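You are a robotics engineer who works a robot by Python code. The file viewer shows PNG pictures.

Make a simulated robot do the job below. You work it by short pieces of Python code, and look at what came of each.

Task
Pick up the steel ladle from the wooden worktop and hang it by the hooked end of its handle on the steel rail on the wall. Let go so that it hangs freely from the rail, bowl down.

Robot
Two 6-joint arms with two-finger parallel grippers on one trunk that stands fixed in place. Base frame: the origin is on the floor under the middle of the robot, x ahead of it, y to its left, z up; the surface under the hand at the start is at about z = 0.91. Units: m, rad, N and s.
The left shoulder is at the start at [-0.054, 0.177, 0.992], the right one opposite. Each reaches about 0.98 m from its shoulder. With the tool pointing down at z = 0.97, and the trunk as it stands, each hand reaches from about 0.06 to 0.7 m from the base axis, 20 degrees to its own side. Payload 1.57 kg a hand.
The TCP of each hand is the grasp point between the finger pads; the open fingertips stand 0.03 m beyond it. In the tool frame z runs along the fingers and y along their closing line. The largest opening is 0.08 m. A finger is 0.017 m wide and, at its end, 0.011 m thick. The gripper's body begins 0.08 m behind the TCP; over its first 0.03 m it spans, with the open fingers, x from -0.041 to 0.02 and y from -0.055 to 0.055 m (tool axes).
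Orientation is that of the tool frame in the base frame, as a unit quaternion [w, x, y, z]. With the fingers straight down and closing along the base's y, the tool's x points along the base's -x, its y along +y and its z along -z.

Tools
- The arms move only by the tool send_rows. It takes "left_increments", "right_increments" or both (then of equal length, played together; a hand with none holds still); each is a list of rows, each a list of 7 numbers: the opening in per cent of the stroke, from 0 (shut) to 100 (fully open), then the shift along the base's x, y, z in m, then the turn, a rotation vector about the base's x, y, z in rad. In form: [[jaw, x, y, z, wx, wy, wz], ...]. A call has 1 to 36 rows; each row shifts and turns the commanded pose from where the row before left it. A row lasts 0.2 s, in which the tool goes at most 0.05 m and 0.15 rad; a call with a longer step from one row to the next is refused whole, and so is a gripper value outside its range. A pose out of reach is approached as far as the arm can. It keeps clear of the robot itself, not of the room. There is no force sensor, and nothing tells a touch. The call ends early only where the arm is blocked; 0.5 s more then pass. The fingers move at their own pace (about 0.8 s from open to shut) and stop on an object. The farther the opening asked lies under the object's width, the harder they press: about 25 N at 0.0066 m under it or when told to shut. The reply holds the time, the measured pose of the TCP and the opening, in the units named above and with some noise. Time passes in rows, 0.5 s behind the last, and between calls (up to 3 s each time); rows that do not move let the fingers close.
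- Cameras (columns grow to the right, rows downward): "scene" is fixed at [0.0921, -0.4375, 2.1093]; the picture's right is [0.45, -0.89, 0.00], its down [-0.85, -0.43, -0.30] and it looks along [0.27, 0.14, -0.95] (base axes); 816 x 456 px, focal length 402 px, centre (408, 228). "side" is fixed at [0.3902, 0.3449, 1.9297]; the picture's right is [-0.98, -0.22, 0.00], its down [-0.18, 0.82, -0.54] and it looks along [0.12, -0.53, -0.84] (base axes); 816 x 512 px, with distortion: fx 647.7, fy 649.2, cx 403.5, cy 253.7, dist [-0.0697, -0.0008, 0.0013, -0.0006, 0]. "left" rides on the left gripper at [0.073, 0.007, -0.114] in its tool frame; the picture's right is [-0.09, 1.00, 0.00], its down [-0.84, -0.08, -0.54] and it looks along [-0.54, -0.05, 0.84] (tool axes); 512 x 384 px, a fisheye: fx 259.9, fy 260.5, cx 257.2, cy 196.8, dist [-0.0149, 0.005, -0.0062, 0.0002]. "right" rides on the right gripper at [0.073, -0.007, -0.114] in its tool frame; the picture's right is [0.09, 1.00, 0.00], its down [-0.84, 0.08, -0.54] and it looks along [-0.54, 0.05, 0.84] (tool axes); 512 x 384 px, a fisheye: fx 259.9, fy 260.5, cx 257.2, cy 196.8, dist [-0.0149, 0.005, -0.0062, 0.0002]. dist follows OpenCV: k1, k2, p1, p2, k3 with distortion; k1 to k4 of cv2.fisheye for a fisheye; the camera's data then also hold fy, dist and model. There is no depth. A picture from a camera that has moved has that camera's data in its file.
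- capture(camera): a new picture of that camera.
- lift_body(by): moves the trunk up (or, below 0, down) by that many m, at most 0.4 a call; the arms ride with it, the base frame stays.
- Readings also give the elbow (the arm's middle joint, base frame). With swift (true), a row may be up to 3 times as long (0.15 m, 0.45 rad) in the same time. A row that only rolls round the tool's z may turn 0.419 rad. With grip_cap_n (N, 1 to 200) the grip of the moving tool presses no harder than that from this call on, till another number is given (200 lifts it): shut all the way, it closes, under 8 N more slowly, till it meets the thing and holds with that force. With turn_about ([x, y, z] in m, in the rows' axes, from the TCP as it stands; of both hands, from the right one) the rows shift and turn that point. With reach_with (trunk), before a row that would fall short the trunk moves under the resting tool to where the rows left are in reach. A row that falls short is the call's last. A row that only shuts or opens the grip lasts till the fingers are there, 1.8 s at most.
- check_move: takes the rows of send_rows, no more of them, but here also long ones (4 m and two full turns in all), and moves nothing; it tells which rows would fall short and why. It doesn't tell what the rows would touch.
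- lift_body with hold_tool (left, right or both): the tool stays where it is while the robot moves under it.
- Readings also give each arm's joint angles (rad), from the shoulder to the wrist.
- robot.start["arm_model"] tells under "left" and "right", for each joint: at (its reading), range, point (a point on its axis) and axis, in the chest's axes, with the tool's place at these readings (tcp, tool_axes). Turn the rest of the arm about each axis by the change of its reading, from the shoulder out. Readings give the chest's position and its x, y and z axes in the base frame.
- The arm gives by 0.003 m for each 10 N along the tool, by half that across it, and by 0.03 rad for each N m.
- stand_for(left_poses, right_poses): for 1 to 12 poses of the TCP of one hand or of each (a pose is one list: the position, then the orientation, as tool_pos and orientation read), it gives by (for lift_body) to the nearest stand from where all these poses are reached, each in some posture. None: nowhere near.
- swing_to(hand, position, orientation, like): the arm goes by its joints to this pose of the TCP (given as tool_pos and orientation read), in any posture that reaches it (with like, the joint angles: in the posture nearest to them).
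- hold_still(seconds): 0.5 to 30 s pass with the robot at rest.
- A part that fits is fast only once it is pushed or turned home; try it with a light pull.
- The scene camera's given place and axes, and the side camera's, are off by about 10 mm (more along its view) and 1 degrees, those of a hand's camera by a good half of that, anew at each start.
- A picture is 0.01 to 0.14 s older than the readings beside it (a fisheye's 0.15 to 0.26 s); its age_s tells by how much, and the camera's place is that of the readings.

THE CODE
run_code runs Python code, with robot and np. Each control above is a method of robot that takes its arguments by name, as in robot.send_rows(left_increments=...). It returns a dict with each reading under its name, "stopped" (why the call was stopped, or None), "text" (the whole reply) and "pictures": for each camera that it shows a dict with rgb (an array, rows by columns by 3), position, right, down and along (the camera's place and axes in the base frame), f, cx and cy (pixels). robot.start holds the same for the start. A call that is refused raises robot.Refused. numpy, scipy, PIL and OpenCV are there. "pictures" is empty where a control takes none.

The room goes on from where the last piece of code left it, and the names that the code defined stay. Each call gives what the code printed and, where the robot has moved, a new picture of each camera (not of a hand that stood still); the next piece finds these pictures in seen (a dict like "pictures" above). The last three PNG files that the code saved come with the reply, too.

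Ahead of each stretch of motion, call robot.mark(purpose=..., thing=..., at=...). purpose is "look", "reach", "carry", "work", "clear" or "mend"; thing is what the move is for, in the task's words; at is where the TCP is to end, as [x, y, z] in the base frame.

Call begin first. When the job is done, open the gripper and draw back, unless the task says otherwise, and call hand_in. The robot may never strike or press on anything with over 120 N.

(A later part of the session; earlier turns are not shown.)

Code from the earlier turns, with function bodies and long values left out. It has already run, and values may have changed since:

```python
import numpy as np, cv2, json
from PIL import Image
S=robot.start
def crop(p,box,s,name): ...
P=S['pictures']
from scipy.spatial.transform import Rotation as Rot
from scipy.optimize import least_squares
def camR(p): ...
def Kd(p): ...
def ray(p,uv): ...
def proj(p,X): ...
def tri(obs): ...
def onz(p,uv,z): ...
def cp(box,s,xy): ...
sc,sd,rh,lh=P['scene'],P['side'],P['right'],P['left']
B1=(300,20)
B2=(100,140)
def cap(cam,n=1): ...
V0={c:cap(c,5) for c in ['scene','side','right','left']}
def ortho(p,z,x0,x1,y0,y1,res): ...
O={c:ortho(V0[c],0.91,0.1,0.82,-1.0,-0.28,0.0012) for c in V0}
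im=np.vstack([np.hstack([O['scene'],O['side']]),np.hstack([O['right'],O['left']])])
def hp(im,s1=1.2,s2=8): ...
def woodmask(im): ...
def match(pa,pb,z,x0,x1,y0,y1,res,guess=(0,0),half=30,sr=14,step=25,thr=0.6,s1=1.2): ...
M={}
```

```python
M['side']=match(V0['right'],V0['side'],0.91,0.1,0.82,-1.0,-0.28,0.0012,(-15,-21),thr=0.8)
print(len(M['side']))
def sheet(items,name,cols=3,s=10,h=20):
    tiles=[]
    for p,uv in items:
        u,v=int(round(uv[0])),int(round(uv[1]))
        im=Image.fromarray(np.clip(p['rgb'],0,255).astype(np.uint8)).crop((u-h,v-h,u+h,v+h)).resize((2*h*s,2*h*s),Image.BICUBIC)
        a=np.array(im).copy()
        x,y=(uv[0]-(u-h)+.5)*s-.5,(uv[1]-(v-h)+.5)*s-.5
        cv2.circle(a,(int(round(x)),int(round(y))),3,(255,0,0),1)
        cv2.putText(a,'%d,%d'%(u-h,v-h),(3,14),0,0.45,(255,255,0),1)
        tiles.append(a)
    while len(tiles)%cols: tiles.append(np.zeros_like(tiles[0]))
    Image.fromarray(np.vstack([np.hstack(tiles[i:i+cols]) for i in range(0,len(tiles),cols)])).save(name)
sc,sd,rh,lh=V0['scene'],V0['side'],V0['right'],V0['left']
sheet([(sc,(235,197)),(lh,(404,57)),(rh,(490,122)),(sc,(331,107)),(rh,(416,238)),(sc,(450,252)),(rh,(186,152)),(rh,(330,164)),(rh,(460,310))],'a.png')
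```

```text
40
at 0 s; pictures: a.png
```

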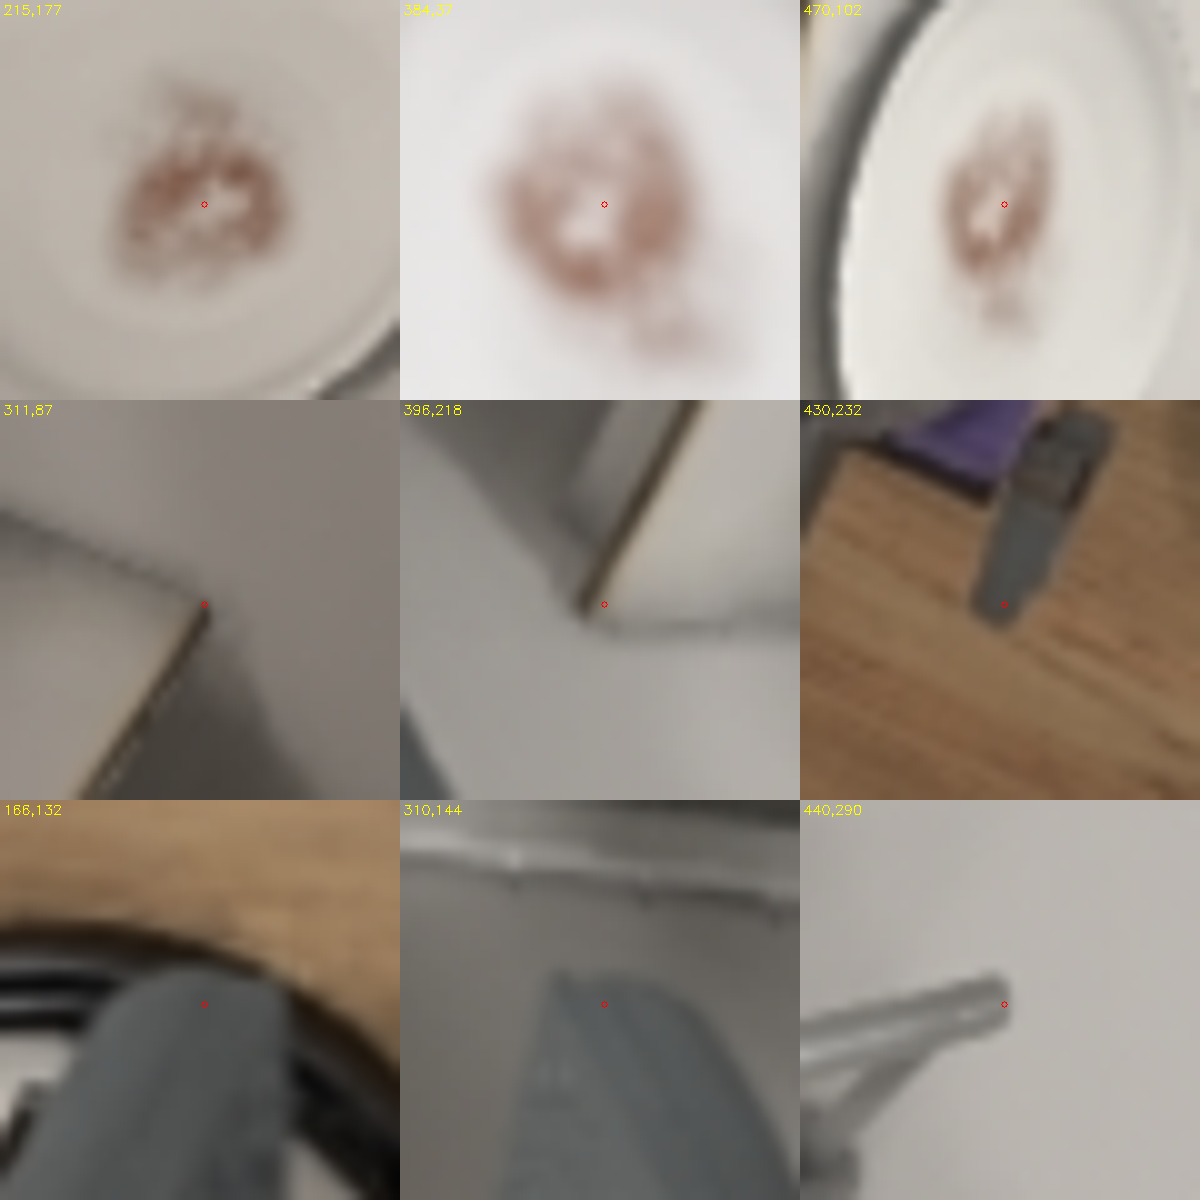

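```python
CAMS=['scene','side','right','left']
def corr(p,d):
    R=camR(p); q=dict(p); R2=R@Rot.from_rotvec(d[3:]).as_matrix()
    q['position']=np.array(p['position'])+R@d[:3]; q['right'],q['down'],q['along']=R2.T
    return q
def rays(p,uv):
    uv=np.atleast_2d(np.array(uv,float)); K,d,m=Kd(p)
    if m=='fisheye':
        x=(uv[:,0]-K[0,2])/K[0,0]; y=(uv[:,1]-K[1,2])/K[1,1]; td=np.hypot(x,y); t=td.copy()
        for i in range(15): t=td/(1+d[0]*t**2+d[1]*t**4+d[2]*t**6+d[3]*t**8)
        v=np.c_[np.sin(t)*x/td,np.sin(t)*y/td,np.cos(t)]
    else:
        n=cv2.undistortPoints(uv.reshape(-1,1,2),K,np.array(d,float) if d is not None else None).reshape(-1,2)
        v=np.c_[n,np.ones(len(n))]
    v=v@camR(p).T
    return v/np.linalg.norm(v,axis=1,keepdims=True)
VIEW={'scene':('scene',sc),'side':('side',sd),'right':('right',rh),'left':('left',lh)}
# plane matches: (viewA, viewB, uvA, uvB, sigma)
PM=[('right',k,np.array([m[0] for m in M[k]]),np.array([m[1] for m in M[k]]),{'scene':0.5,'side':0.6,'left':0.6}[k]) for k in M]
PTS={'railL':[('scene',cp(B1,6,(93,247)),.6),('side',cp(B2,4,(307,1273)),.6),('right',(460.3,309.8),.6)],
 'railR':[('scene',cp(B1,6,(965,614)),.6),('side',cp(B2,4,(756,124)),.8)],
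 'plateL':[('scene',cp(B1,6,(203,162)),.7),('side',cp(B2,4,(130,1166)),.8),('right',cp((380,270),7,(420,394)),.7)],
 'plateR':[('scene',cp(B1,6,(991,486)),.7),('side',cp(B2,4,(579,142)),.8)],
 'stain':[('scene',(237.3,197.2),.6),('left',(402.8,59.3),.6),('right',(488.0,124.3),.6)],
 'tcorner':[('scene',(330.5,106.2),.8),('right',(415.3,239.8),.8)]}
ANCH=[('side',cp((460,260),8,(232,972)),(0.3497,0.053,1.2556),1.5),
 ('scene',cp((220,110),9,(553,455)),(0.3497,0.044,1.2556),1.0),
 ('scene',cp((220,110),9,(857,597)),(0.3497,-0.045,1.2556),1.2),
 ('scene',(449.0,253.5),(0.329,-0.399,1.2276),1.0),
 ('right',(194.3,150.8),(0.329,-0.3935,1.2276),2.0),
 ('right',(325.2,160.5),(0.329,-0.3131,1.2276),2.0)]
def bundle(verbose=True):
    names=list(PTS)
    X0=[tri([(VIEW[v][1],uv) for v,uv,s in PTS[n]])[0] for n in names]
    x0=np.r_[np.zeros(24),0.9,np.ravel(X0)]
    def unpack(x):
        D={c:x[6*i:6*i+6] for i,c in enumerate(CAMS)}
        return D,x[24],dict(zip(names,x[25:].reshape(-1,3)))
    def res(x,split=False):
        D,zw,X=unpack(x); C={v:corr(p,D[c]) for v,(c,p) in VIEW.items()}; r={}
        r['prior']=np.concatenate([D[c]/(np.array([.007,.007,.012,.012,.012,.012])*(1 if c in('scene','side') else .55)) for c in CAMS])
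        for i,(a,b,ua,ub,s) in enumerate(PM):
            v=rays(C[a],ua); o=C[a]['position']; W=o+v*((zw-o[2])/v[:,2])[:,None]
            r['pm%d %s %s'%(i,a,b)]=((proj(C[b],W)-ub)/s).ravel()*min(1,np.sqrt(40/len(ua)))
        for n in names: r[n]=np.concatenate([(proj(C[v],X[n])[0]-uv)/s for v,uv,s in PTS[n]])
        r['anch']=np.concatenate([(proj(C[v],W)[0]-uv)/s for v,uv,W,s in ANCH])
        r['geo']=np.array([(X['railL'][2]-X['railR'][2])/.001,(X['plateL'][2]-X['railL'][2])/.002,(X['plateR'][2]-X['railR'][2])/.002])
        for k,f in EXTRA.items(): r[k]=f(C,X,zw)
        return r if split else np.concatenate(list(r.values()))
    s=least_squares(res,x0,loss='soft_l1',x_scale=0.01)
    D,zw,X=unpack(s.x); cov=np.linalg.inv(s.jac.T@s.jac); sd_=np.sqrt(np.diag(cov))
    if verbose:
        for c in CAMS: print(c,D[c])
        print('zw',zw,sd_[24])
        for i,n in enumerate(names): print(n,X[n],sd_[25+3*i:28+3*i])
        for k,v in res(s.x,True).items(): print(k,'rms %.2f'%np.sqrt(np.mean(v**2)),np.round(v,1) if len(v)<25 else '')
    return D,zw,X
EXTRA={}
D,zw,X=bundle()
C={v:corr(p,D[c]) for v,(c,p) in VIEW.items()}
print('handle end',tri([(C['scene'],cp((420,270),7,(168,192))),(C['right'],cp((40,0),6,(1035,350))),(C['left'],cp((0,70),10,(605,310)))]))
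print('neck',tri([(C['scene'],cp((420,270),7,(625,622))),(C['right'],cp((40,0),6,(330,174))),(C['side'],cp((520,80),7,(402,425)))]))
```

```text
scene [-0.009  -0.001   0.0139  0.0079 -0.0101  0.0015]
side [ 0.0014 -0.0021  0.002   0.0077  0.0114  0.0053]
right [-0.0029  0.0012  0.0002 -0.0036  0.0104  0.0002]
left [-0.0007 -0.001   0.0043  0.0021 -0.0037  0.0002]
zw 0.9100802598409101 0.003473814357388323
railL [0.696  0.1859 1.1504] [0.0028 0.0026 0.003 ]
railR [ 0.6974 -0.272   1.1504] [0.0027 0.0023 0.003 ]
plateL [0.7641 0.1661 1.1486] [0.0034 0.0028 0.0034]
plateR [ 0.7642 -0.2519  1.1491] [0.0032 0.0028 0.0034]
stain [0.3001 0.3579 0.8057] [0.0032 0.0067 0.0081]
tcorner [0.7674 0.2559 0.7968] [0.0082 0.0088 0.0112]
prior rms 0.65 [-1.3 -0.1  1.2  0.7 -0.8  0.1  0.2 -0.3  0.2  0.6  0.9  0.4 -0.7  0.3
  0.  -0.6  1.6  0.  -0.2 -0.2  0.6  0.3 -0.6  0. ]
pm0 right scene rms 0.17 
pm1 right side rms 0.21 
pm2 right left rms 0.34 
railL rms 0.60 [ 0.2  0.4  0.2  0.5 -1.1  0.7]
railR rms 0.44 [0.6 0.1 0.  0.6]
plateL rms 0.41 [-0.4  0.1 -0.2 -0.5  0.7  0. ]
plateR rms 0.60 [-1.   0.  -0.1 -0.7]
stain rms 0.68 [-0.  -1.1 -0.2  0.2  0.2 -1.2]
tcorner rms 0.07 [-0.1  0.1 -0.1  0.1]
anch rms 0.52 [-0.2 -0.5  0.1  0.3 -0.9 -0.  -0.6 -0.1  0.4 -0.4 -1.1  0.4]
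geo rms 0.63 [-0.  -0.9 -0.6]
handle end (array([ 0.2874, -0.432 ,  0.9273]), [array([ 0.2, -0.3]), array([ 0. , -0.4]), array([ 0. , -0.2])])
neck (array([ 0.2163, -0.6671,  0.9183]), [array([ 0.4, -0.3]), array([ 0.2, -0.5]), array([0.1, 0.1])])
at 0 s; pictures: none, as the robot has not moved
```

```python
from scipy.spatial.transform import Slerp
from scipy.interpolate import CubicSpline, PchipInterpolator
def q2R(q): return Rot.from_quat([q[1],q[2],q[3],q[0]])
def R2q(R): q=R.as_quat(); return [float(q[3]),float(q[0]),float(q[1]),float(q[2])]
def toolR(h,b,t):
    h=np.array(h,float);h/=np.linalg.norm(h);b=np.array(b,float);b-=h*(b@h);b/=np.linalg.norm(b)
    z=np.cos(t)*b-np.sin(t)*h; x=-np.cos(t)*h-np.sin(t)*b
    return Rot.from_matrix(np.c_[x,np.cross(z,x),z])
def plan(keys,vmax=0.04,wmax=0.12,ramp=2,nmin=2):
    # keys: list of (pos,Rot,jaw); smooth path through them, eased at both ends
    Ps=np.array([k[0] for k in keys],float); Rs=Rot.concatenate([k[1] for k in keys]); J=np.array([k[2] for k in keys],float)
    d=[max(np.linalg.norm(Ps[i+1]-Ps[i])/vmax,(Rs[i+1]*Rs[i].inv()).magnitude()/wmax,1e-3) for i in range(len(keys)-1)]
    u=np.r_[0,np.cumsum(d)]; fp=PchipInterpolator(u,Ps); fr=Slerp(u,Rs)
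    uu=np.linspace(0,u[-1],400); pp=fp(uu); rr=fr(uu)
    c=np.r_[0,np.cumsum(np.maximum(np.linalg.norm(np.diff(pp,axis=0),axis=1)/vmax,(rr[1:]*rr[:-1].inv()).magnitude()/wmax)+1e-9)]
    n=nmin
    while True:
        w=np.array([min(1,(i+1)/(ramp+1),(n-i)/(ramp+1)) for i in range(n)])
        if w.sum()>=c[-1]: break
        n+=1
    us=np.clip(np.interp(np.r_[0,np.cumsum(w)]/w.sum()*c[-1],c,uu),0,u[-1])
    p=fp(us); r=fr(us); j=np.interp(us,u,J)
    rows=[[float(j[i+1])]+list(map(float,p[i+1]-p[i]))+list(map(float,(r[i+1]*r[i].inv()).as_rotvec())) for i in range(n)]
    return rows,p,r
def state(r): return np.array(r['right_tool_pos']),q2R(r['right_orientation'])
neck=np.array([0.2163,-0.6671,0.918]); hend=np.array([0.2874,-0.432,0.933])
h=hend-neck; h[2]=0; h/=np.linalg.norm(h)
T=np.radians(30); Rg=toolR(h,(0,0,-1),T); zg=Rg.as_matrix()[:,2]
H=neck+0.10*h; H[2]=0.925; G=H-0.02*zg
pre=G+np.array([0,0,0.045])-0.025*zg
p0,R0=state(S)
R1=Slerp([0,1],Rot.concatenate([R0,Rg]))(0.5)
V1=np.array([0.245,-0.47,1.09])
print(G,pre)
rows1,_,_=plan([(p0,R0,100),(V1,R1,70)])
rows2,_,_=plan([(V1,R1,70),(pre,Rg,45),(G,Rg,45)])
print(len(rows1),len(rows2))
print(robot.check_move(right_increments=rows1+rows2)['text'])
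Rh=toolR((-0.05,0,1),(1,0,0),T)
def one(pa,Ra,pb,Rb,j=0): return [j]+list(map(float,np.array(pb)-pa))+list(map(float,(Rb*Ra.inv()).as_rotvec()))
Rm=Slerp([0,1],Rot.concatenate([Rg,Rh]))
ks=[(p0,R0),(V1,R1),(G,Rg),(G+[0,0,0.1],Rg),(np.array([0.33,-0.38,1.12]),Rm(0.45)),(np.array([0.5,-0.18,1.08]),Rm(0.85)),(np.array([0.62,-0.16,1.06]),Rh),(np.array([0.68,-0.16,1.06]),Rh),(np.array([0.68,-0.16,1.01]),Rh)]
r=robot.check_move(right_increments=[one(*ks[i],*ks[i+1]) for i in range(len(ks)-1)]); print(r)
for z in (1.35,1.45,1.55): print('cabinet corner',onz(C['scene'],(503,203),z))
print('cab',tri([(C['scene'],(503,203)),(C['side'],(483,14))]))
print('kettle lid',onz(C['side'],(412,95),1.13), 'base',onz(C['side'],(411,175),0.92))
```

```text
[ 0.2481 -0.5618  0.9423] [ 0.2518 -0.5498  1.009 ]
8 10
every row is in reach
{'stopped': None, 'text': 'every row is in reach', 'every row is in reach': '', 'pictures': {}}
cabinet corner [ 0.438  -0.4566  1.35  ]
cabinet corner [ 0.3917 -0.4526  1.45  ]
cabinet corner [ 0.3454 -0.4487  1.55  ]
cab (array([ 0.4371, -0.4563,  1.3499]), [array([-0.3,  0.3]), array([-0.5, -0.4])])
kettle lid [ 0.5458 -0.5018  1.13  ] base [ 0.5429 -0.4956  0.92  ]
at 0 s; pictures: scene, side
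```

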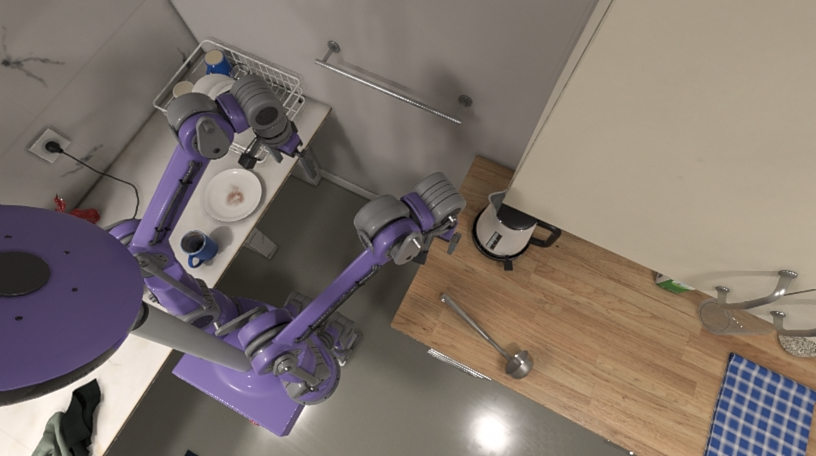

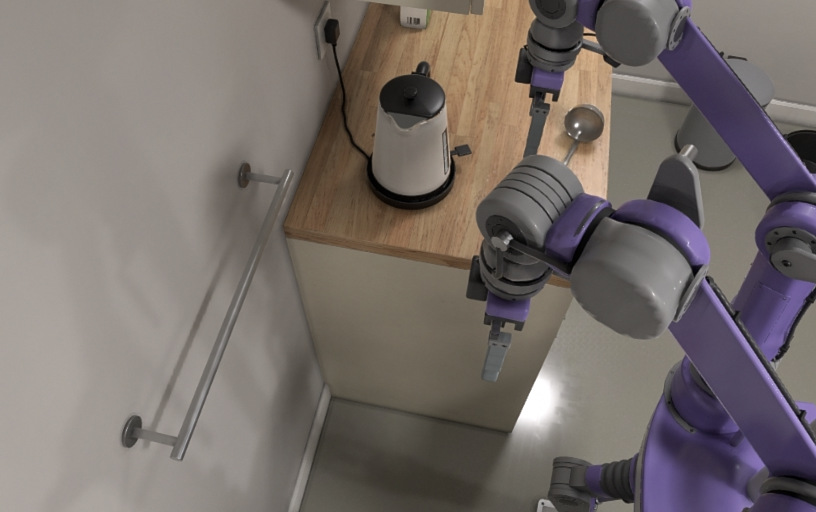

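```python
robot.mark(purpose="reach",thing="steel ladle",at=[float(v) for v in G])
r1=robot.send_rows(right_increments=rows1)
print(r1['text'])
V1c={c:cap(c,6) for c in ['right','side','scene']}
Image.fromarray(np.clip(V1c['right']['rgb'],0,255).astype(np.uint8)).resize((1280,960),Image.BICUBIC).save('a.png')
```

```text
clock: 2.3
left_tool_pos: [0.3496, 0.0041, 1.2856]
left_orientation: [0.001, -0.001, 1.0, 0.0]
left_opening: 0.08
left_joint angles: [-0.485, 0.14, 0.0, 0.777, -0.066, 1.445, 0.489]
left_elbow: [0.0358, 0.1527, 1.3236]
right_tool_pos: [0.2446, -0.4702, 1.0908]
right_orientation: [-0.111, -0.306, 0.942, -0.083]
right_opening: 0.0559
right_joint angles: [0.705, -0.115, 0.0, 1.532, -0.187, 1.443, -1.306]
right_elbow: [-0.0369, -0.1507, 1.3364]
right joints allow a turn about the tool's z of: [4.189, -1.571]
trunk travel left (down, up): [-0.275, 0.053]
chest position: [-0.0844, 0.0002, 0.9966]
chest axes: [[0.9899, 0.0, -0.1418], [0.0, 1.0, -0.0001], [0.1418, 0.0001, 0.9899]]
at 2 s; pictures: scene, right, side, a.png
```

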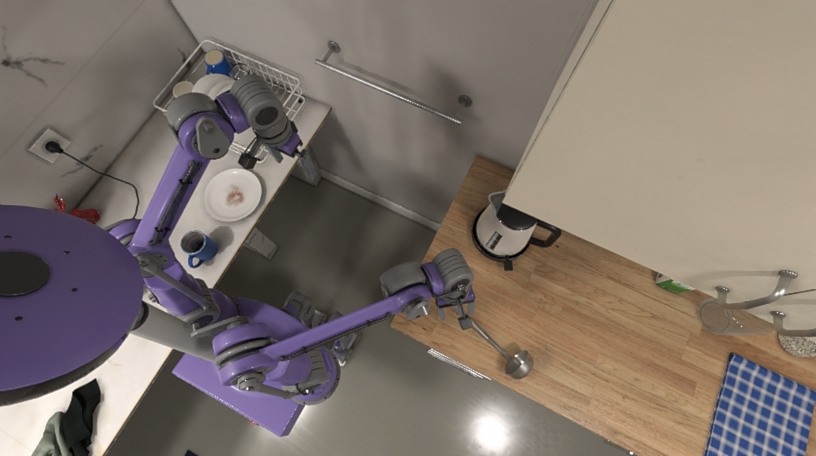

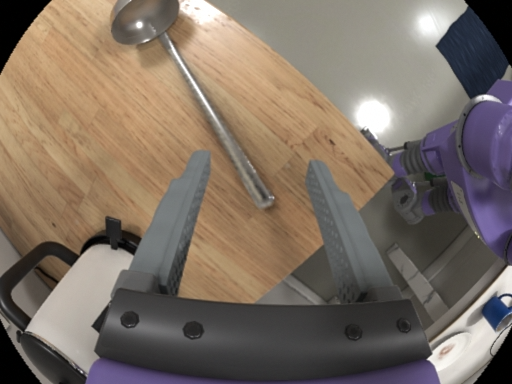

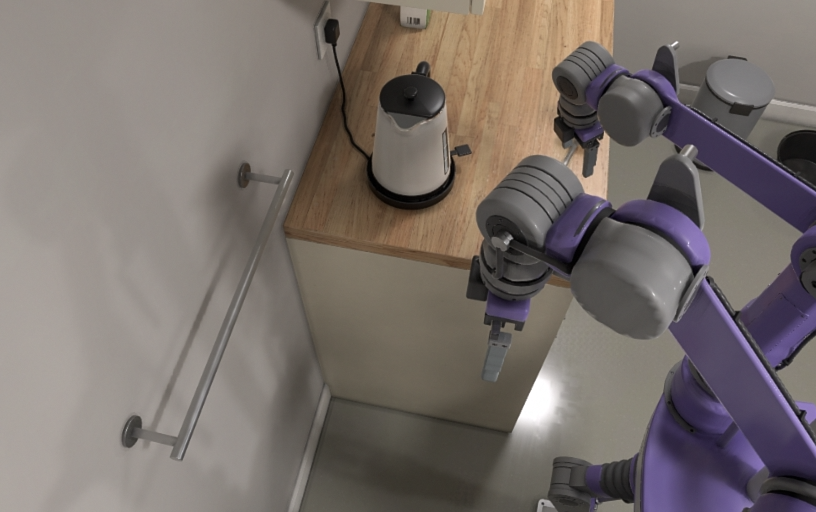

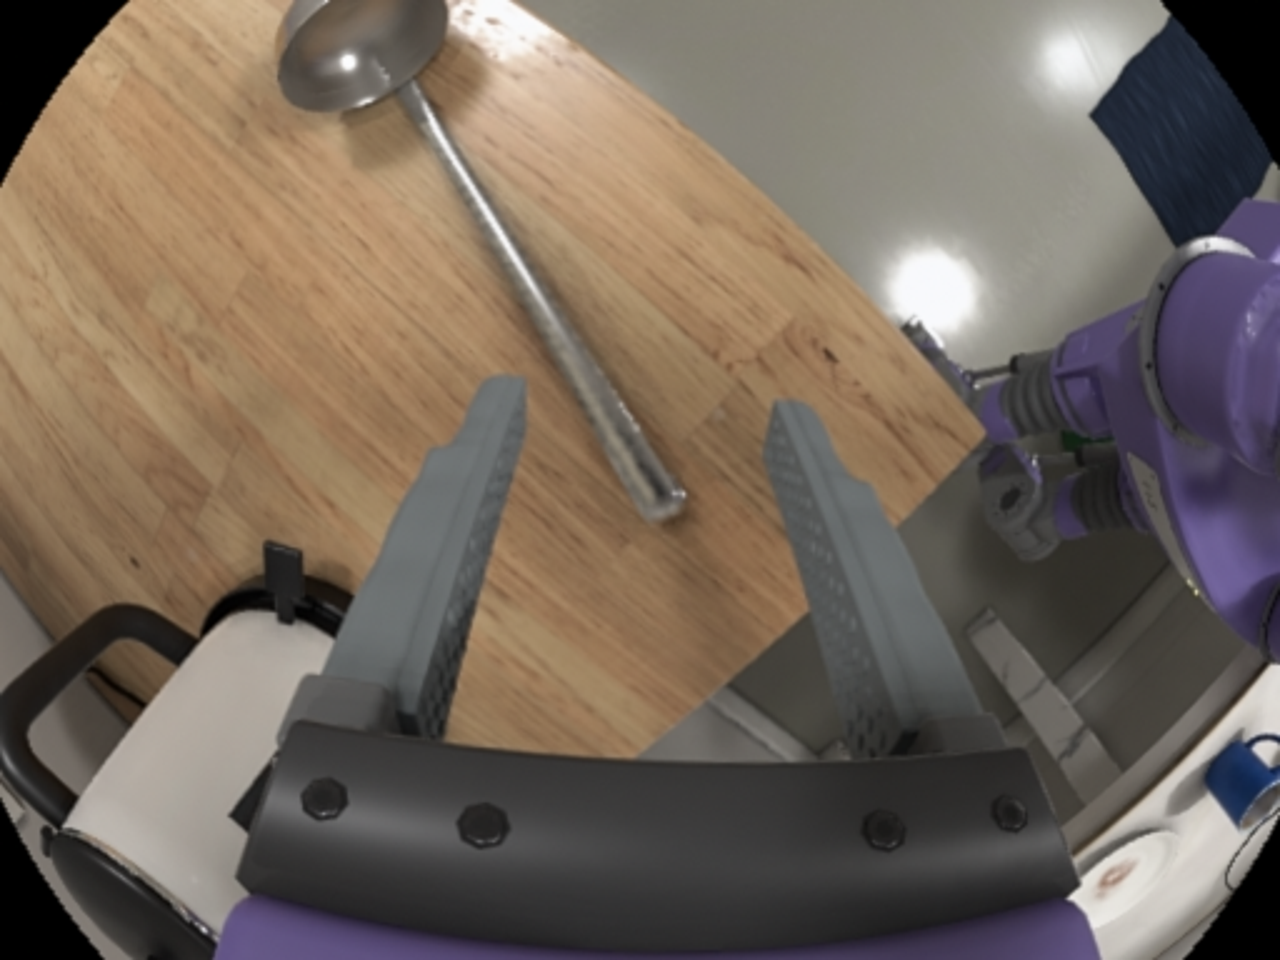

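```python
r1c=V1c['right']
print({k:v for k,v in r1c.items() if k not in('rgb','read')})
VIEW['r1']=('right',r1c)
C={v:corr(p,D[c]) for v,(c,p) in VIEW.items()}
m=match(C['right'],C['r1'],0.91,0.1,0.82,-1.0,-0.28,0.0012,(0,0),half=22,sr=8,step=22,thr=0.8)
print(len(m)); print(np.round(np.array([x[2:] for x in m])[::6],2))
PM.append(('right','r1',np.array([x[0] for x in m]),np.array([x[1] for x in m]),0.5))
D,zw,X=bundle()
C={v:corr(p,D[c]) for v,(c,p) in VIEW.items()}
def cropf(p,box,s,name=None,gain=1.0):
    im=Image.fromarray(np.clip(np.asarray(p['rgb'])*gain,0,255).astype(np.uint8)).crop(box)
    im=im.resize((im.width*s,im.height*s),Image.LANCZOS)
    if name: im.save(name)
    return im
cropf(r1c,(230,160,290,220),16,'a.png')
def orthoH(p,z,s0=-0.09,s1=0.28,w=0.05,res=0.0003):
    n=np.array([-h[1],h[0],0]); ss=np.arange(s0,s1,res); ws=np.arange(w,-w,-res)
    Wg,Sg=np.meshgrid(ws,ss,indexing='ij')
    Q=neck[None,None,:]+Sg[...,None]*h+Wg[...,None]*n; Q[...,2]=z
    uv=proj(p,Q.reshape(-1,3)).astype(np.float32).reshape(Wg.shape+(2,))
    return cv2.remap(np.asarray(p['rgb']).astype(np.float32),uv[...,0],uv[...,1],cv2.INTER_CUBIC)
im=np.vstack([orthoH(C[k],0.925,w=0.04) for k in ['scene','right','r1','left']])
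Image.fromarray(np.clip(im,0,255).astype(np.uint8)).save('b.png')
```

```text
{'position': array([ 0.2103, -0.4914,  1.2196]), 'right': array([-0.6648,  0.7444, -0.0618]), 'down': array([0.6998, 0.6496, 0.2971]), 'along': array([ 0.2614,  0.1543, -0.9528]), 'f': 259.9, 'cx': 257.2, 'cy': 196.8, 'fy': 260.5, 'dist': array([-0.0149,  0.005 , -0.0062,  0.0002]), 'model': 'fisheye', 'age_s': 0.25}
137
[[  0.98 154.   440.    -2.04  -0.66]
 [  0.96 198.   462.    -1.9   -1.5 ]
 [  0.95 242.   308.    -1.61  -0.54]
 [  0.94 242.   440.    -1.67  -0.59]
 [  0.98 264.   374.    -1.76  -0.47]
 [  0.98 286.   308.    -1.59  -0.34]
 [  0.95 286.   440.    -1.69  -0.53]
 [  0.98 308.   352.    -1.66  -0.87]
 [  0.94 308.   484.    -1.74  -1.11]
 [  0.97 330.   330.    -1.71  -0.78]
 [  0.95 330.   462.    -1.88  -1.12]
 [  0.97 352.   110.    -1.3    0.2 ]
 [  0.98 352.   352.    -1.67  -0.75]
 [  0.93 352.   484.    -1.99  -1.  ]
 [  0.93 374.   242.    -1.43  -0.02]
 [  0.98 374.   374.    -1.72  -1.01]
 [  0.94 374.   506.    -2.14  -1.12]
 [  0.94 396.   286.    -1.55  -0.68]
 [  0.97 396.   418.    -1.91  -1.01]
 [  0.92 418.   242.    -1.74  -0.52]
 [  0.97 418.   374.    -1.75  -0.91]
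 [  0.95 418.   506.    -1.79  -1.03]
 [  0.93 440.   374.    -1.89  -0.84]]
scene [-0.0055  0.0009  0.0161  0.0102 -0.0141  0.0006]
side [ 0.0029 -0.0023  0.0017  0.0045  0.0085  0.0052]
right [-0.0025  0.0003  0.0031 -0.0045  0.0143  0.0003]
left [ 0.0018 -0.0017  0.0064  0.0028 -0.0013 -0.0001]
zw 0.9051722752821832 0.0026842432198776298
railL [0.6968 0.1885 1.1486] [0.0025 0.0024 0.003 ]
railR [ 0.6984 -0.2699  1.1484] [0.0021 0.0019 0.003 ]
plateL [0.7649 0.1689 1.1472] [0.0029 0.0025 0.0032]
plateR [ 0.7655 -0.2498  1.1469] [0.0027 0.0025 0.0035]
stain [0.3    0.3612 0.8046] [0.003  0.0066 0.0077]
tcorner [0.7679 0.2601 0.7955] [0.008  0.0087 0.011 ]
prior rms 0.74 [-0.8  0.1  1.3  0.8 -1.2  0.   0.4 -0.3  0.1  0.4  0.7  0.4 -0.7  0.1
  0.5 -0.7  2.2  0.   0.5 -0.4  1.   0.4 -0.2 -0. ]
pm0 right scene rms 0.18 
pm1 right side rms 0.23 
pm2 right left rms 0.34 
pm3 right r1 rms 0.17 
railL rms 0.77 [ 0.3  0.4  0.2  0.6 -1.6  0.6]
railR rms 0.31 [ 0.4 -0.1  0.1  0.4]
plateL rms 0.32 [-0.4  0.1 -0.2 -0.4  0.5  0. ]
plateR rms 0.63 [-1.  -0.1 -0.  -0.8]
stain rms 0.65 [-0.  -1.1 -0.2  0.2  0.2 -1.1]
tcorner rms 0.09 [-0.1  0.1 -0.1  0.1]
anch rms 0.78 [ 0.  -1.8  0.1  0.3 -0.8 -0.1 -0.5  0.  -1.  -0.1 -1.3  0.7]
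geo rms 0.61 [ 0.2 -0.7 -0.8]
at 2 s; pictures: a.png, b.png
```

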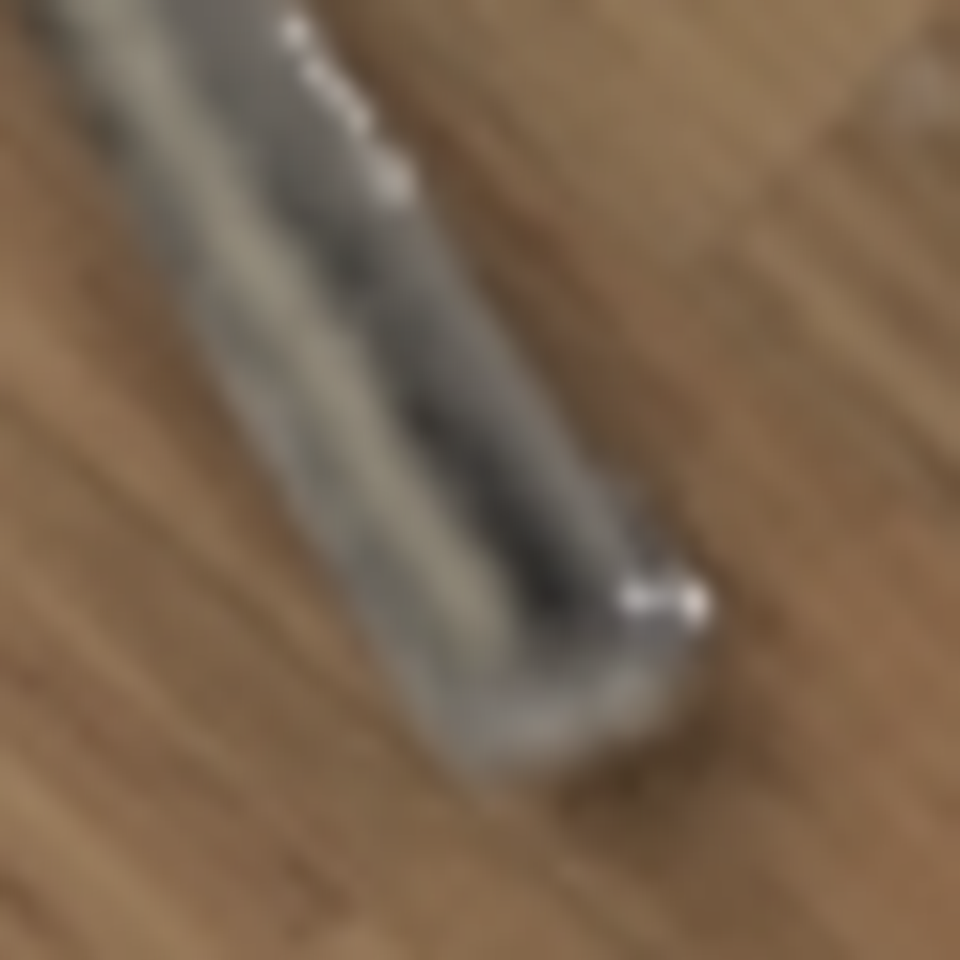

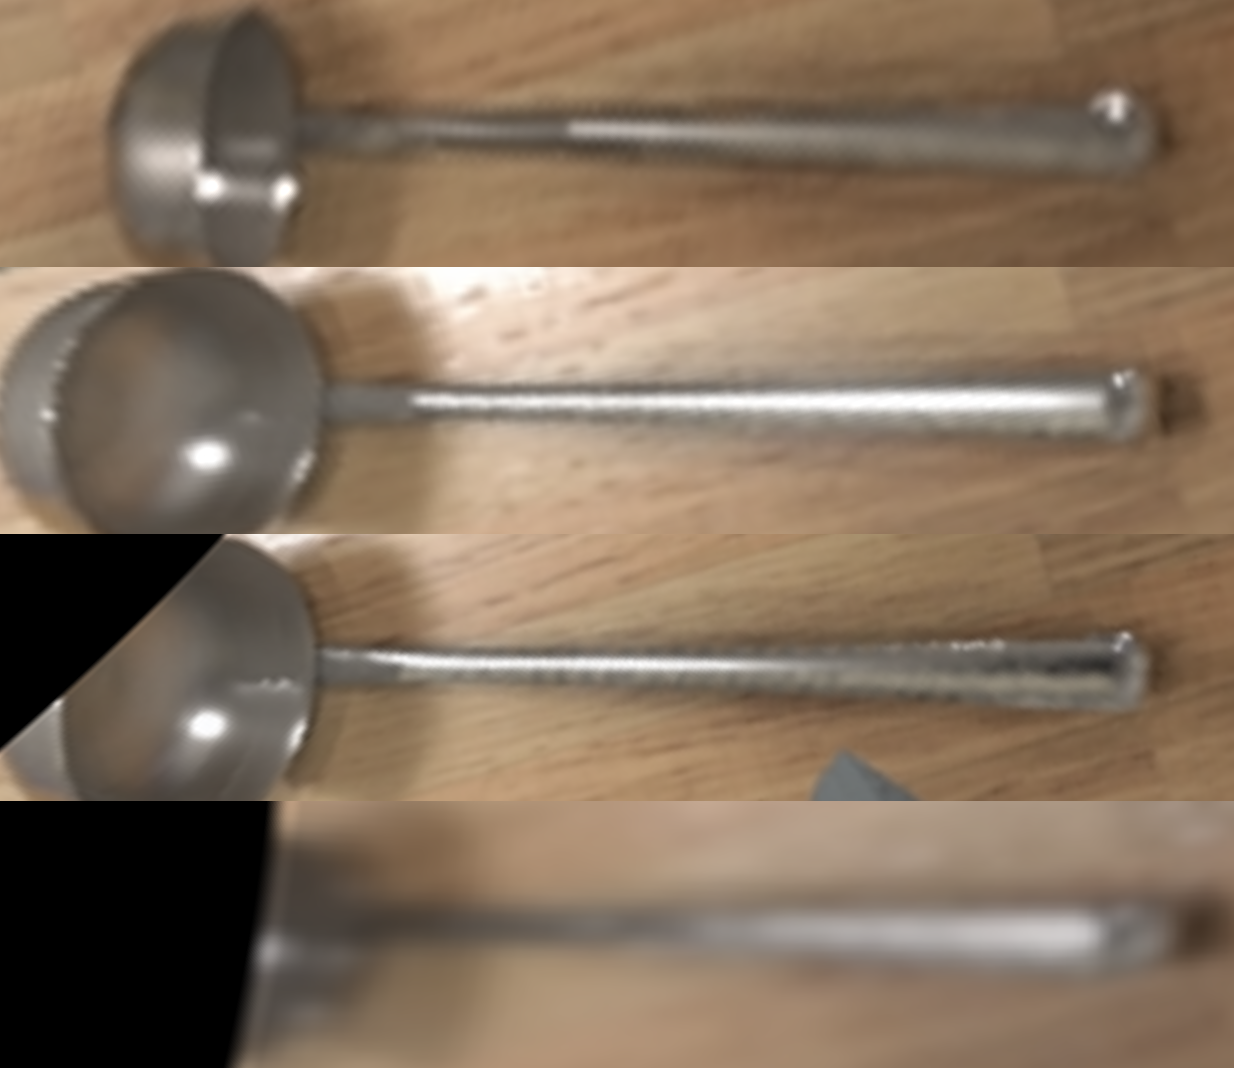

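```python
n_=np.array([-h[1],h[0],0])
G=G-0.001*n_
pre=G+np.array([0,0,0.035])-0.012*zg
p1,Rr1=state(r1)
rows,_,_=plan([(V1,R1,70),(pre,Rg,45)])
print(len(rows))
r2=robot.send_rows(right_increments=rows)
print(r2['text'],pre,R2q(Rg))
V2c={c:cap(c,6) for c in ['right','side','scene']}
r2c=V2c['right']
cropf(r2c,(0,0,512,384),2,'a.png')
```

```text
8
clock: 4.4
left_tool_pos: [0.3497, 0.004, 1.2856]
left_orientation: [0.001, -0.001, 1.0, 0.0]
left_opening: 0.08
left_joint angles: [-0.485, 0.14, 0.0, 0.777, -0.066, 1.445, 0.489]
left_elbow: [0.0358, 0.1527, 1.3236]
right_tool_pos: [0.2511, -0.5555, 0.9885]
right_orientation: [-0.208, -0.577, 0.775, -0.154]
right_opening: 0.0359
right_joint angles: [0.728, 0.044, 0.0, 1.927, -0.4, 1.262, -1.908]
right_elbow: [0.0073, -0.186, 1.331]
right joints allow a turn about the tool's z of: [4.887, -1.047]
trunk travel left (down, up): [-0.275, 0.053]
chest position: [-0.0843, 0.0001, 0.9967]
chest axes: [[0.9899, 0.0, -0.1419], [0.0, 1.0, 0.0], [0.1419, 0.0, 0.9899]] [ 0.2508 -0.5564  0.9877] [-0.20782027120879337, -0.5757289638891201, 0.7755958109939606, -0.1542661109332967]
at 4 s; pictures: scene, right, side, a.png
```

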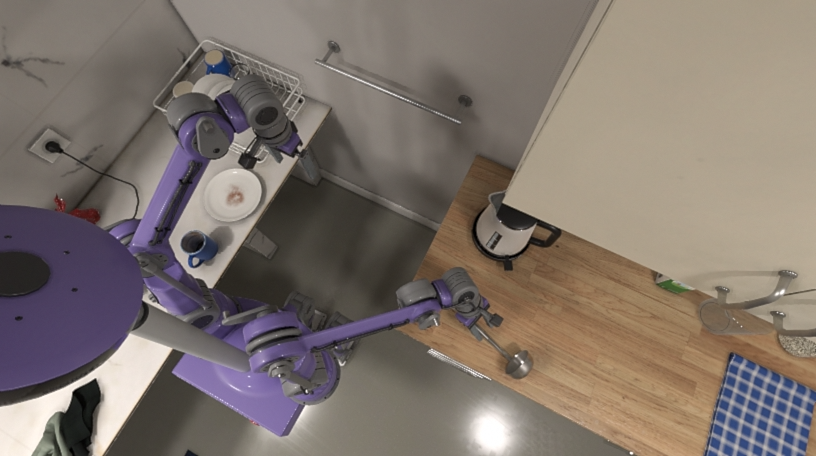

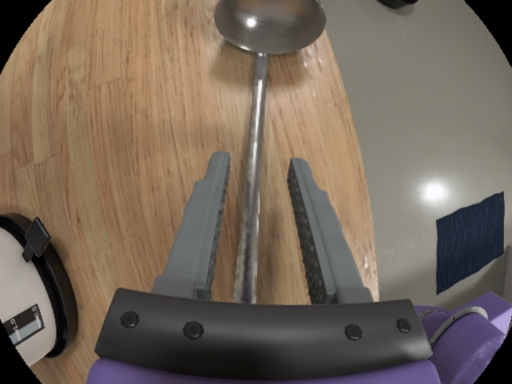

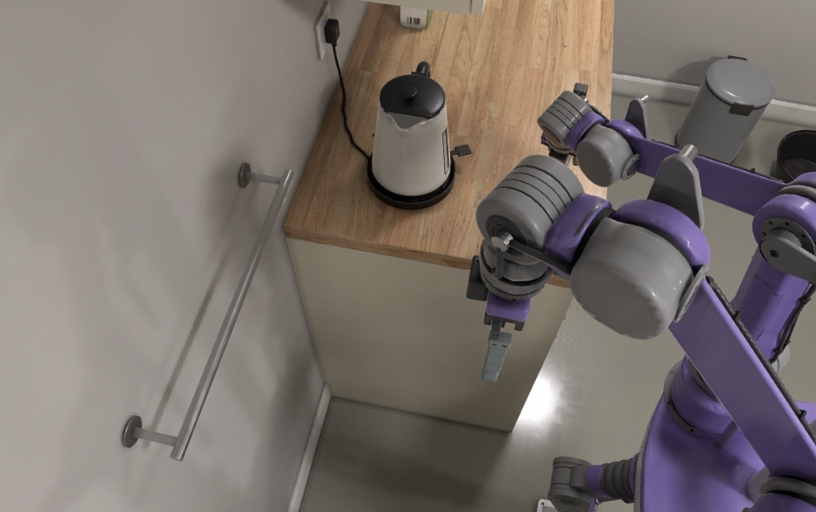

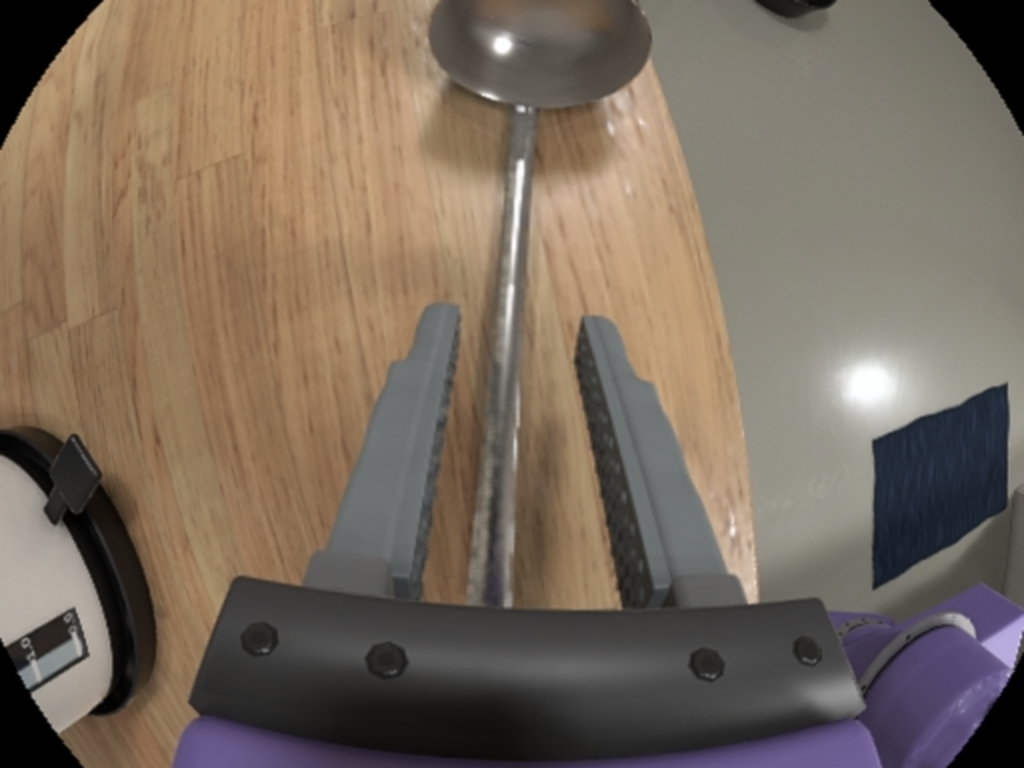

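```python
VIEW['r2']=('right',r2c)
C={v:corr(p,D[c]) for v,(c,p) in VIEW.items()}
for a in ('r1','right'):
    m=match(C[a],C['r2'],zw,0.1,0.7,-0.95,-0.3,0.001,(0,0),half=20,sr=8,step=20,thr=0.85)
    print(len(m)); print(np.round(np.array([x[2:] for x in m])[::12],2))
    PM.append((a,'r2',np.array([x[0] for x in m]),np.array([x[1] for x in m]),0.5))
def bundle(verbose=True):
    names=list(PTS); HV=[v for v,(c,p) in VIEW.items() if c in('right','left')]; nv=6*len(HV)
    X0=[tri([(VIEW[v][1],uv) for v,uv,s in PTS[n]])[0] for n in names]
    x0=np.r_[np.zeros(24),0.9,np.zeros(nv),np.ravel(X0)]
    def unpack(x):
        D={c:x[6*i:6*i+6] for i,c in enumerate(CAMS)}
        E={v:x[25+6*i:31+6*i] for i,v in enumerate(HV)}
        C={v:corr(p,D[c]+E.get(v,0)) for v,(c,p) in VIEW.items()}
        return D,E,C,x[24],dict(zip(names,x[25+nv:].reshape(-1,3)))
    def res(x,split=False):
        D,E,C,zw,X=unpack(x); r={}
        r['prior']=np.concatenate([D[c]/(np.array([.007,.007,.012,.012,.012,.012])*(1 if c in('scene','side') else .6)) for c in CAMS])
        r['view']=np.concatenate([E[v]/np.array([.0004]*3+[.001]*3) for v in HV])
        for i,(a,b,ua,ub,s) in enumerate(PM):
            v=rays(C[a],ua); o=C[a]['position']; W=o+v*((zw-o[2])/v[:,2])[:,None]
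            r['pm%d %s %s'%(i,a,b)]=((proj(C[b],W)-ub)/s).ravel()*min(1,np.sqrt(60/len(ua)))
        for n in names: r[n]=np.concatenate([(proj(C[v],X[n])[0]-uv)/s for v,uv,s in PTS[n]])
        r['anch']=np.concatenate([(proj(C[v],W)[0]-uv)/s for v,uv,W,s in ANCH])
        r['geo']=np.array([(X['railL'][2]-X['railR'][2])/.001,(X['plateL'][2]-X['railL'][2])/.002,(X['plateR'][2]-X['railR'][2])/.002])
        for k,f in EXTRA.items(): r[k]=f(C,X,zw)
        return r if split else np.concatenate(list(r.values()))
    s=least_squares(res,x0,loss='soft_l1',x_scale=0.01)
    D,E,C,zw,X=unpack(s.x); cov=np.linalg.inv(s.jac.T@s.jac); sd_=np.sqrt(np.diag(cov))
    if verbose:
        for i,c in enumerate(CAMS): print(c,D[c],sd_[6*i:6*i+6])
        print('zw',zw,sd_[24])
        for i,n in enumerate(names): print(n,X[n],sd_[25+nv+3*i:28+nv+3*i])
        for k,v in res(s.x,True).items(): print(k,'rms %.2f'%np.sqrt(np.mean(v**2)),np.round(v,1) if len(v)<40 else '')
    return D,C,zw,X
D,C,zw,X=bundle()
im=np.vstack([orthoH(C[k],0.92,w=0.03) for k in ['scene','right','r1','r2']])
Image.fromarray(np.clip(im,0,255).astype(np.uint8)).save('b.png')
cropf(r2c,(190,130,340,220),8,'a.png')
```

```text
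106
[[  0.95 200.   320.    -0.94   1.66]
 [  0.99 220.   380.    -1.08   1.61]
 [  0.98 240.   420.    -1.14   2.04]
 [  0.96 260.   440.    -1.12   1.88]
 [  0.98 280.   420.    -1.03   1.9 ]
 [  0.98 300.   440.    -1.04   2.34]
 [  0.96 340.   260.    -0.4    1.6 ]
 [  0.9  360.   320.    -0.46   2.12]
 [  0.96 380.   400.    -0.63   2.04]]
107
[[  0.86 200.   320.    -0.74   1.18]
 [  0.99 220.   400.    -0.95   1.77]
 [  0.97 240.   460.    -1.22   1.99]
 [  0.88 280.   220.    -0.27   1.6 ]
 [  0.98 280.   460.    -1.14   2.31]
 [  0.97 300.   440.    -1.03   2.27]
 [  0.95 320.   440.    -0.92   2.17]
 [  0.92 340.   440.    -0.85   2.2 ]
 [  0.96 380.   420.    -0.8    1.78]]
scene [-0.0054  0.0021  0.0153  0.0117 -0.0135 -0.0013] [0.004  0.0041 0.0025 0.0037 0.0035 0.0023]
side [ 0.0036 -0.0026  0.0009  0.005   0.0073  0.0039] [0.0034 0.0029 0.0043 0.0023 0.003  0.0037]
right [-0.0033  0.0009  0.0024 -0.0053  0.0145 -0.0011] [0.0008 0.0008 0.0019 0.0015 0.0017 0.0024]
left [ 0.0012 -0.0011  0.0062  0.0027 -0.0009 -0.0019] [0.0018 0.0024 0.003  0.0046 0.003  0.0028]
zw 0.9060591076240966 0.0022752339796385163
railL [0.6968 0.1887 1.1495] [0.0025 0.0022 0.0027]
railR [ 0.6993 -0.2699  1.1493] [0.0021 0.0019 0.0027]
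plateL [0.7649 0.1692 1.1482] [0.0028 0.0023 0.0029]
plateR [ 0.7663 -0.2497  1.1478] [0.0026 0.0025 0.0033]
stain [0.2996 0.3597 0.8059] [0.0028 0.0063 0.0074]
tcorner [0.7681 0.2602 0.7965] [0.0079 0.0086 0.0108]
prior rms 0.71 [-0.8  0.3  1.3  1.  -1.1 -0.1  0.5 -0.4  0.1  0.4  0.6  0.3 -0.8  0.2
  0.3 -0.7  2.  -0.2  0.3 -0.3  0.9  0.4 -0.1 -0.3]
view rms 0.42 [-0.1  0.2  0.6 -0.3  0.6 -0.2  0.  -0.   0.   0.  -0.  -0.  -0.4 -0.6
 -0.5  0.6 -0.5 -0.6  0.5  0.4 -0.  -0.4  0.   1. ]
pm0 right scene rms 0.22 
pm1 right side rms 0.22 
pm2 right left rms 0.38 
pm3 right r1 rms 0.18 
pm4 r1 r2 rms 0.24 
pm5 right r2 rms 0.32 
railL rms 0.78 [ 0.2  0.4  0.2  0.6 -1.7  0.5]
railR rms 0.32 [ 0.4 -0.1  0.2  0.4]
plateL rms 0.33 [-0.5  0.1 -0.2 -0.4  0.4 -0. ]
plateR rms 0.63 [-1.  -0.1 -0.  -0.8]
stain rms 0.62 [-0.  -1.  -0.2  0.2  0.2 -1.1]
tcorner rms 0.14 [-0.2  0.1 -0.1  0.1]
anch rms 0.66 [-0.  -1.4  0.1  0.2 -0.9 -0.1 -0.9  0.1 -0.2 -0.8 -0.8  0.1]
geo rms 0.60 [ 0.2 -0.7 -0.8]
at 4 s; pictures: b.png, a.png
```

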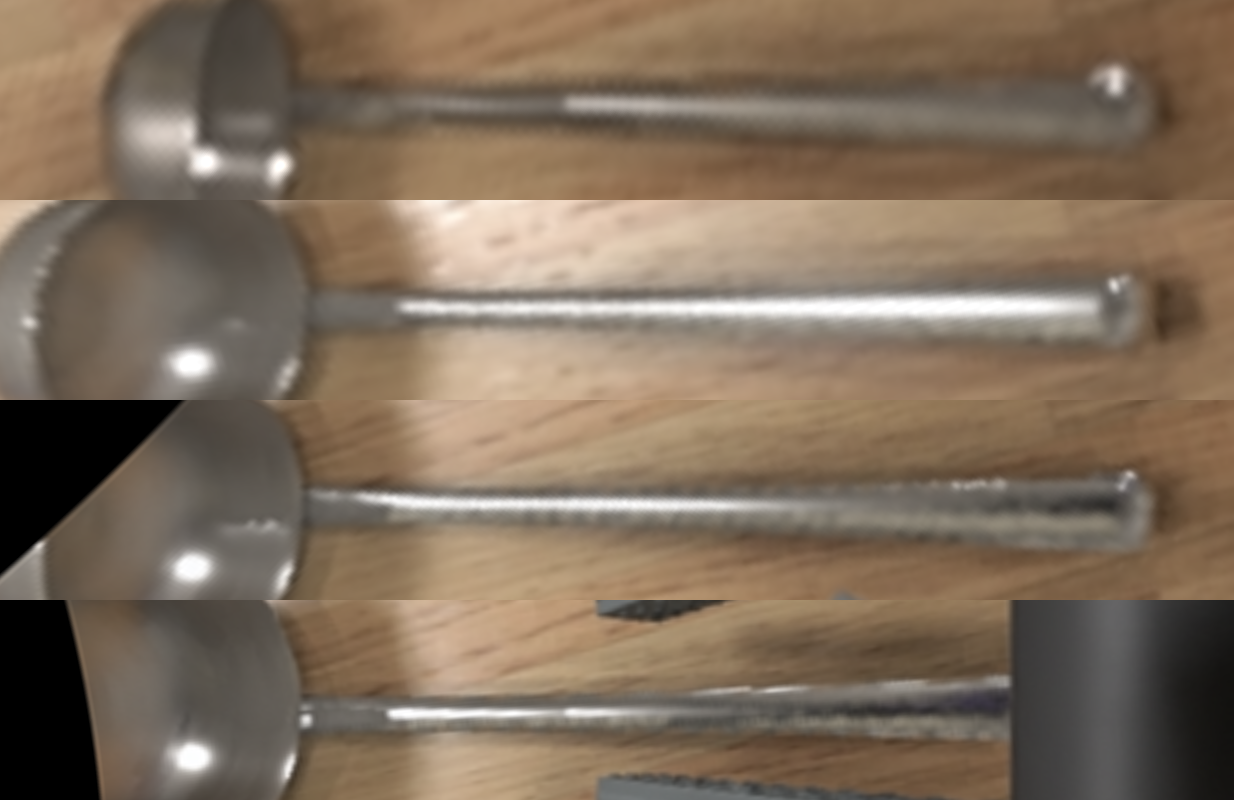

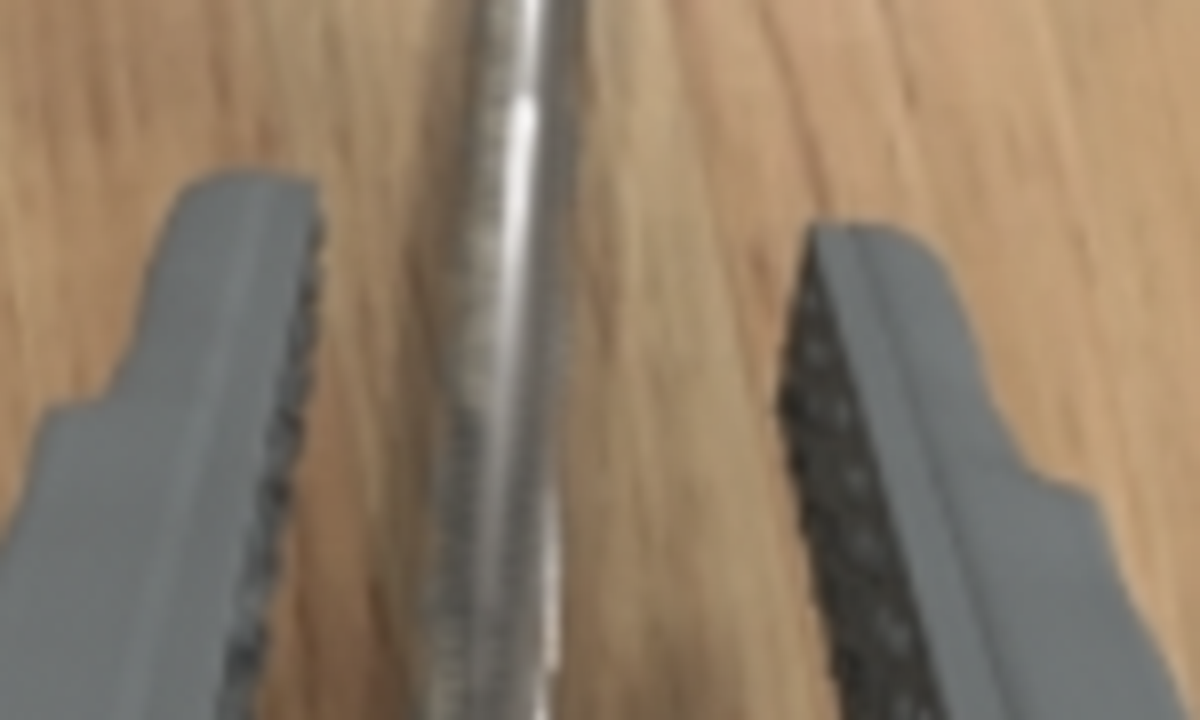

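```python
def toolpt(r,x):
    p,R=state(r); return p+R.apply(x)
for nm,uv,x in [('near -y',cp((190,130),8,(318,183)),(0.0085,-0.018,0.03)),('near +y',cp((190,130),8,(817,224)),(0.0085,0.018,0.03)),('far +y',cp((190,130),8,(780,400)),(-0.0085,0.018,0.03))]:
    print(nm,np.round(uv,1),proj(C['r2'],toolpt(r2,x))[0])
# handle edges by colour
def edges(k,z,slist,w=0.02,res=0.0002):
    im=orthoH(C[k],z,s0=0,s1=0.25,w=w,res=res)
    sat=(im[...,0]-im[...,2])/(im.sum(2)/3+1)
    out=[]
    for s in slist:
        j=int(s/res); prof=cv2.GaussianBlur(sat[:,max(0,j-25):j+25].mean(1)[:,None],(0,0),1.5).ravel()
        g=np.gradient(prof); mid=int((w+0.002)/res)
        a=np.argmin(g[:mid-8]); b=mid+8+np.argmax(g[mid+8:])
        out.append((w-a*res,w-b*res))
    return np.array(out)
sl=np.arange(0.02,0.235,0.02)
E={k:edges(k,0.92,sl) for k in ['scene','right','r1','r2']}
for k in E:
    o=C[k]['position']-neck
    print(k,'cam s,w,z',np.round([o@h,o@n_,C[k]['position'][2]],3)); print('  mid',np.round(E[k].mean(1)*1000,1)); print('  wid',np.round((E[k][:,0]-E[k][:,1])*1000,1))
for i,s in enumerate(sl):
    A=[];b=[]
    for k in ['right','r1','r2','scene']:
        if k=='r2' and s>0.2: continue
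        o=C[k]['position']-neck; sw=(o@n_-E[k][i].mean())/(C[k]['position'][2]-0.92); wt=0.4 if k=='scene' else 1
        A.append([wt,-sw*wt]); b.append(E[k][i].mean()*wt)
    x=np.linalg.lstsq(np.array(A),np.array(b),rcond=None)[0]; print(round(s,2),'w %.4f z %.4f'%(x[0],0.92+x[1]))
print('neck kink',tri([(C[k],proj(C[k],np.r_[(neck+h*(-0.09+px*0.0003)+n_*(0.03-py*0.0003))[:2],0.92])[0]) for k,px,py in [('right',398,108),('r1',388,108),('r2',386,114)]]))
print('hook start',tri([(C[k],proj(C[k],np.r_[(neck+h*(-0.09+px*0.0003)+n_*(0.03-py*0.0003))[:2],0.92])[0]) for k,px,py in [('right',1102,112),('r1',1120,115)]]))
```

```text
near -y [229.3 152.4] [231.7104 152.4857]
near +y [291.7 157.6] [290.8807 157.6824]
far +y [287.1 179.6] [286.6312 181.755 ]
scene cam s,w,z [0.189 0.187 2.094]
  mid [-2.3 -1.  -1.7 -1.5 -1.6 -2.1 -3.  -4.2 -3.6 -2.9 -3.7]
  wid [11.4  6.4  6.2  7.4  8.   8.6 14.8 14.  17.6 18.2 20.6]
right cam s,w,z [0.306 0.04  1.372]
  mid [-2.7 -2.2 -2.4 -2.3 -2.6 -2.4 -1.8 -3.8 -4.3 -4.1 -2.4]
  wid [11.   6.4  6.   6.6  7.2  7.6  7.6 12.  14.6 15.4 20. ]
r1 cam s,w,z [0.166 0.053 1.218]
  mid [-1.8 -1.9 -2.3 -2.2 -3.1 -3.3 -2.8 -3.2 -3.  -3.1 -4.3]
  wid [10.8  9.   8.2  8.4 10.2 10.2 14.4 16.  16.8 19.  21.4]
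r2 cam s,w,z [ 0.112 -0.012  1.123]
  mid [-4.  -2.9 -4.  -3.7 -3.7 -3.2 -3.1 -2.9 -2.6 -2.5 -0.3]
  wid [10.8  5.8  8.4  9.8 11.8 13.2 14.6 15.4 18.  19.  32.2]
0.02 w -0.0036 z 0.9102
0.04 w -0.0027 z 0.9151
0.06 w -0.0035 z 0.9118
0.08 w -0.0033 z 0.9127
0.1 w -0.0034 z 0.9164
0.12 w -0.0030 z 0.9196
0.14 w -0.0027 z 0.9184
0.16 w -0.0032 z 0.9221
0.18 w -0.0031 z 0.9227
0.2 w -0.0030 z 0.9231
0.22 w -0.0006 z 0.9395
neck kink (array([ 0.2262, -0.6483,  0.9074]), [array([-0.4,  0.2]), array([ 0.6, -0.1]), array([-0.4,  0.4])])
hook start (array([ 0.2886, -0.4356,  0.9329]), [array([ 0.1, -0.1]), array([-0.1,  0. ])])
at 4 s; pictures: none, as the robot has not moved
```

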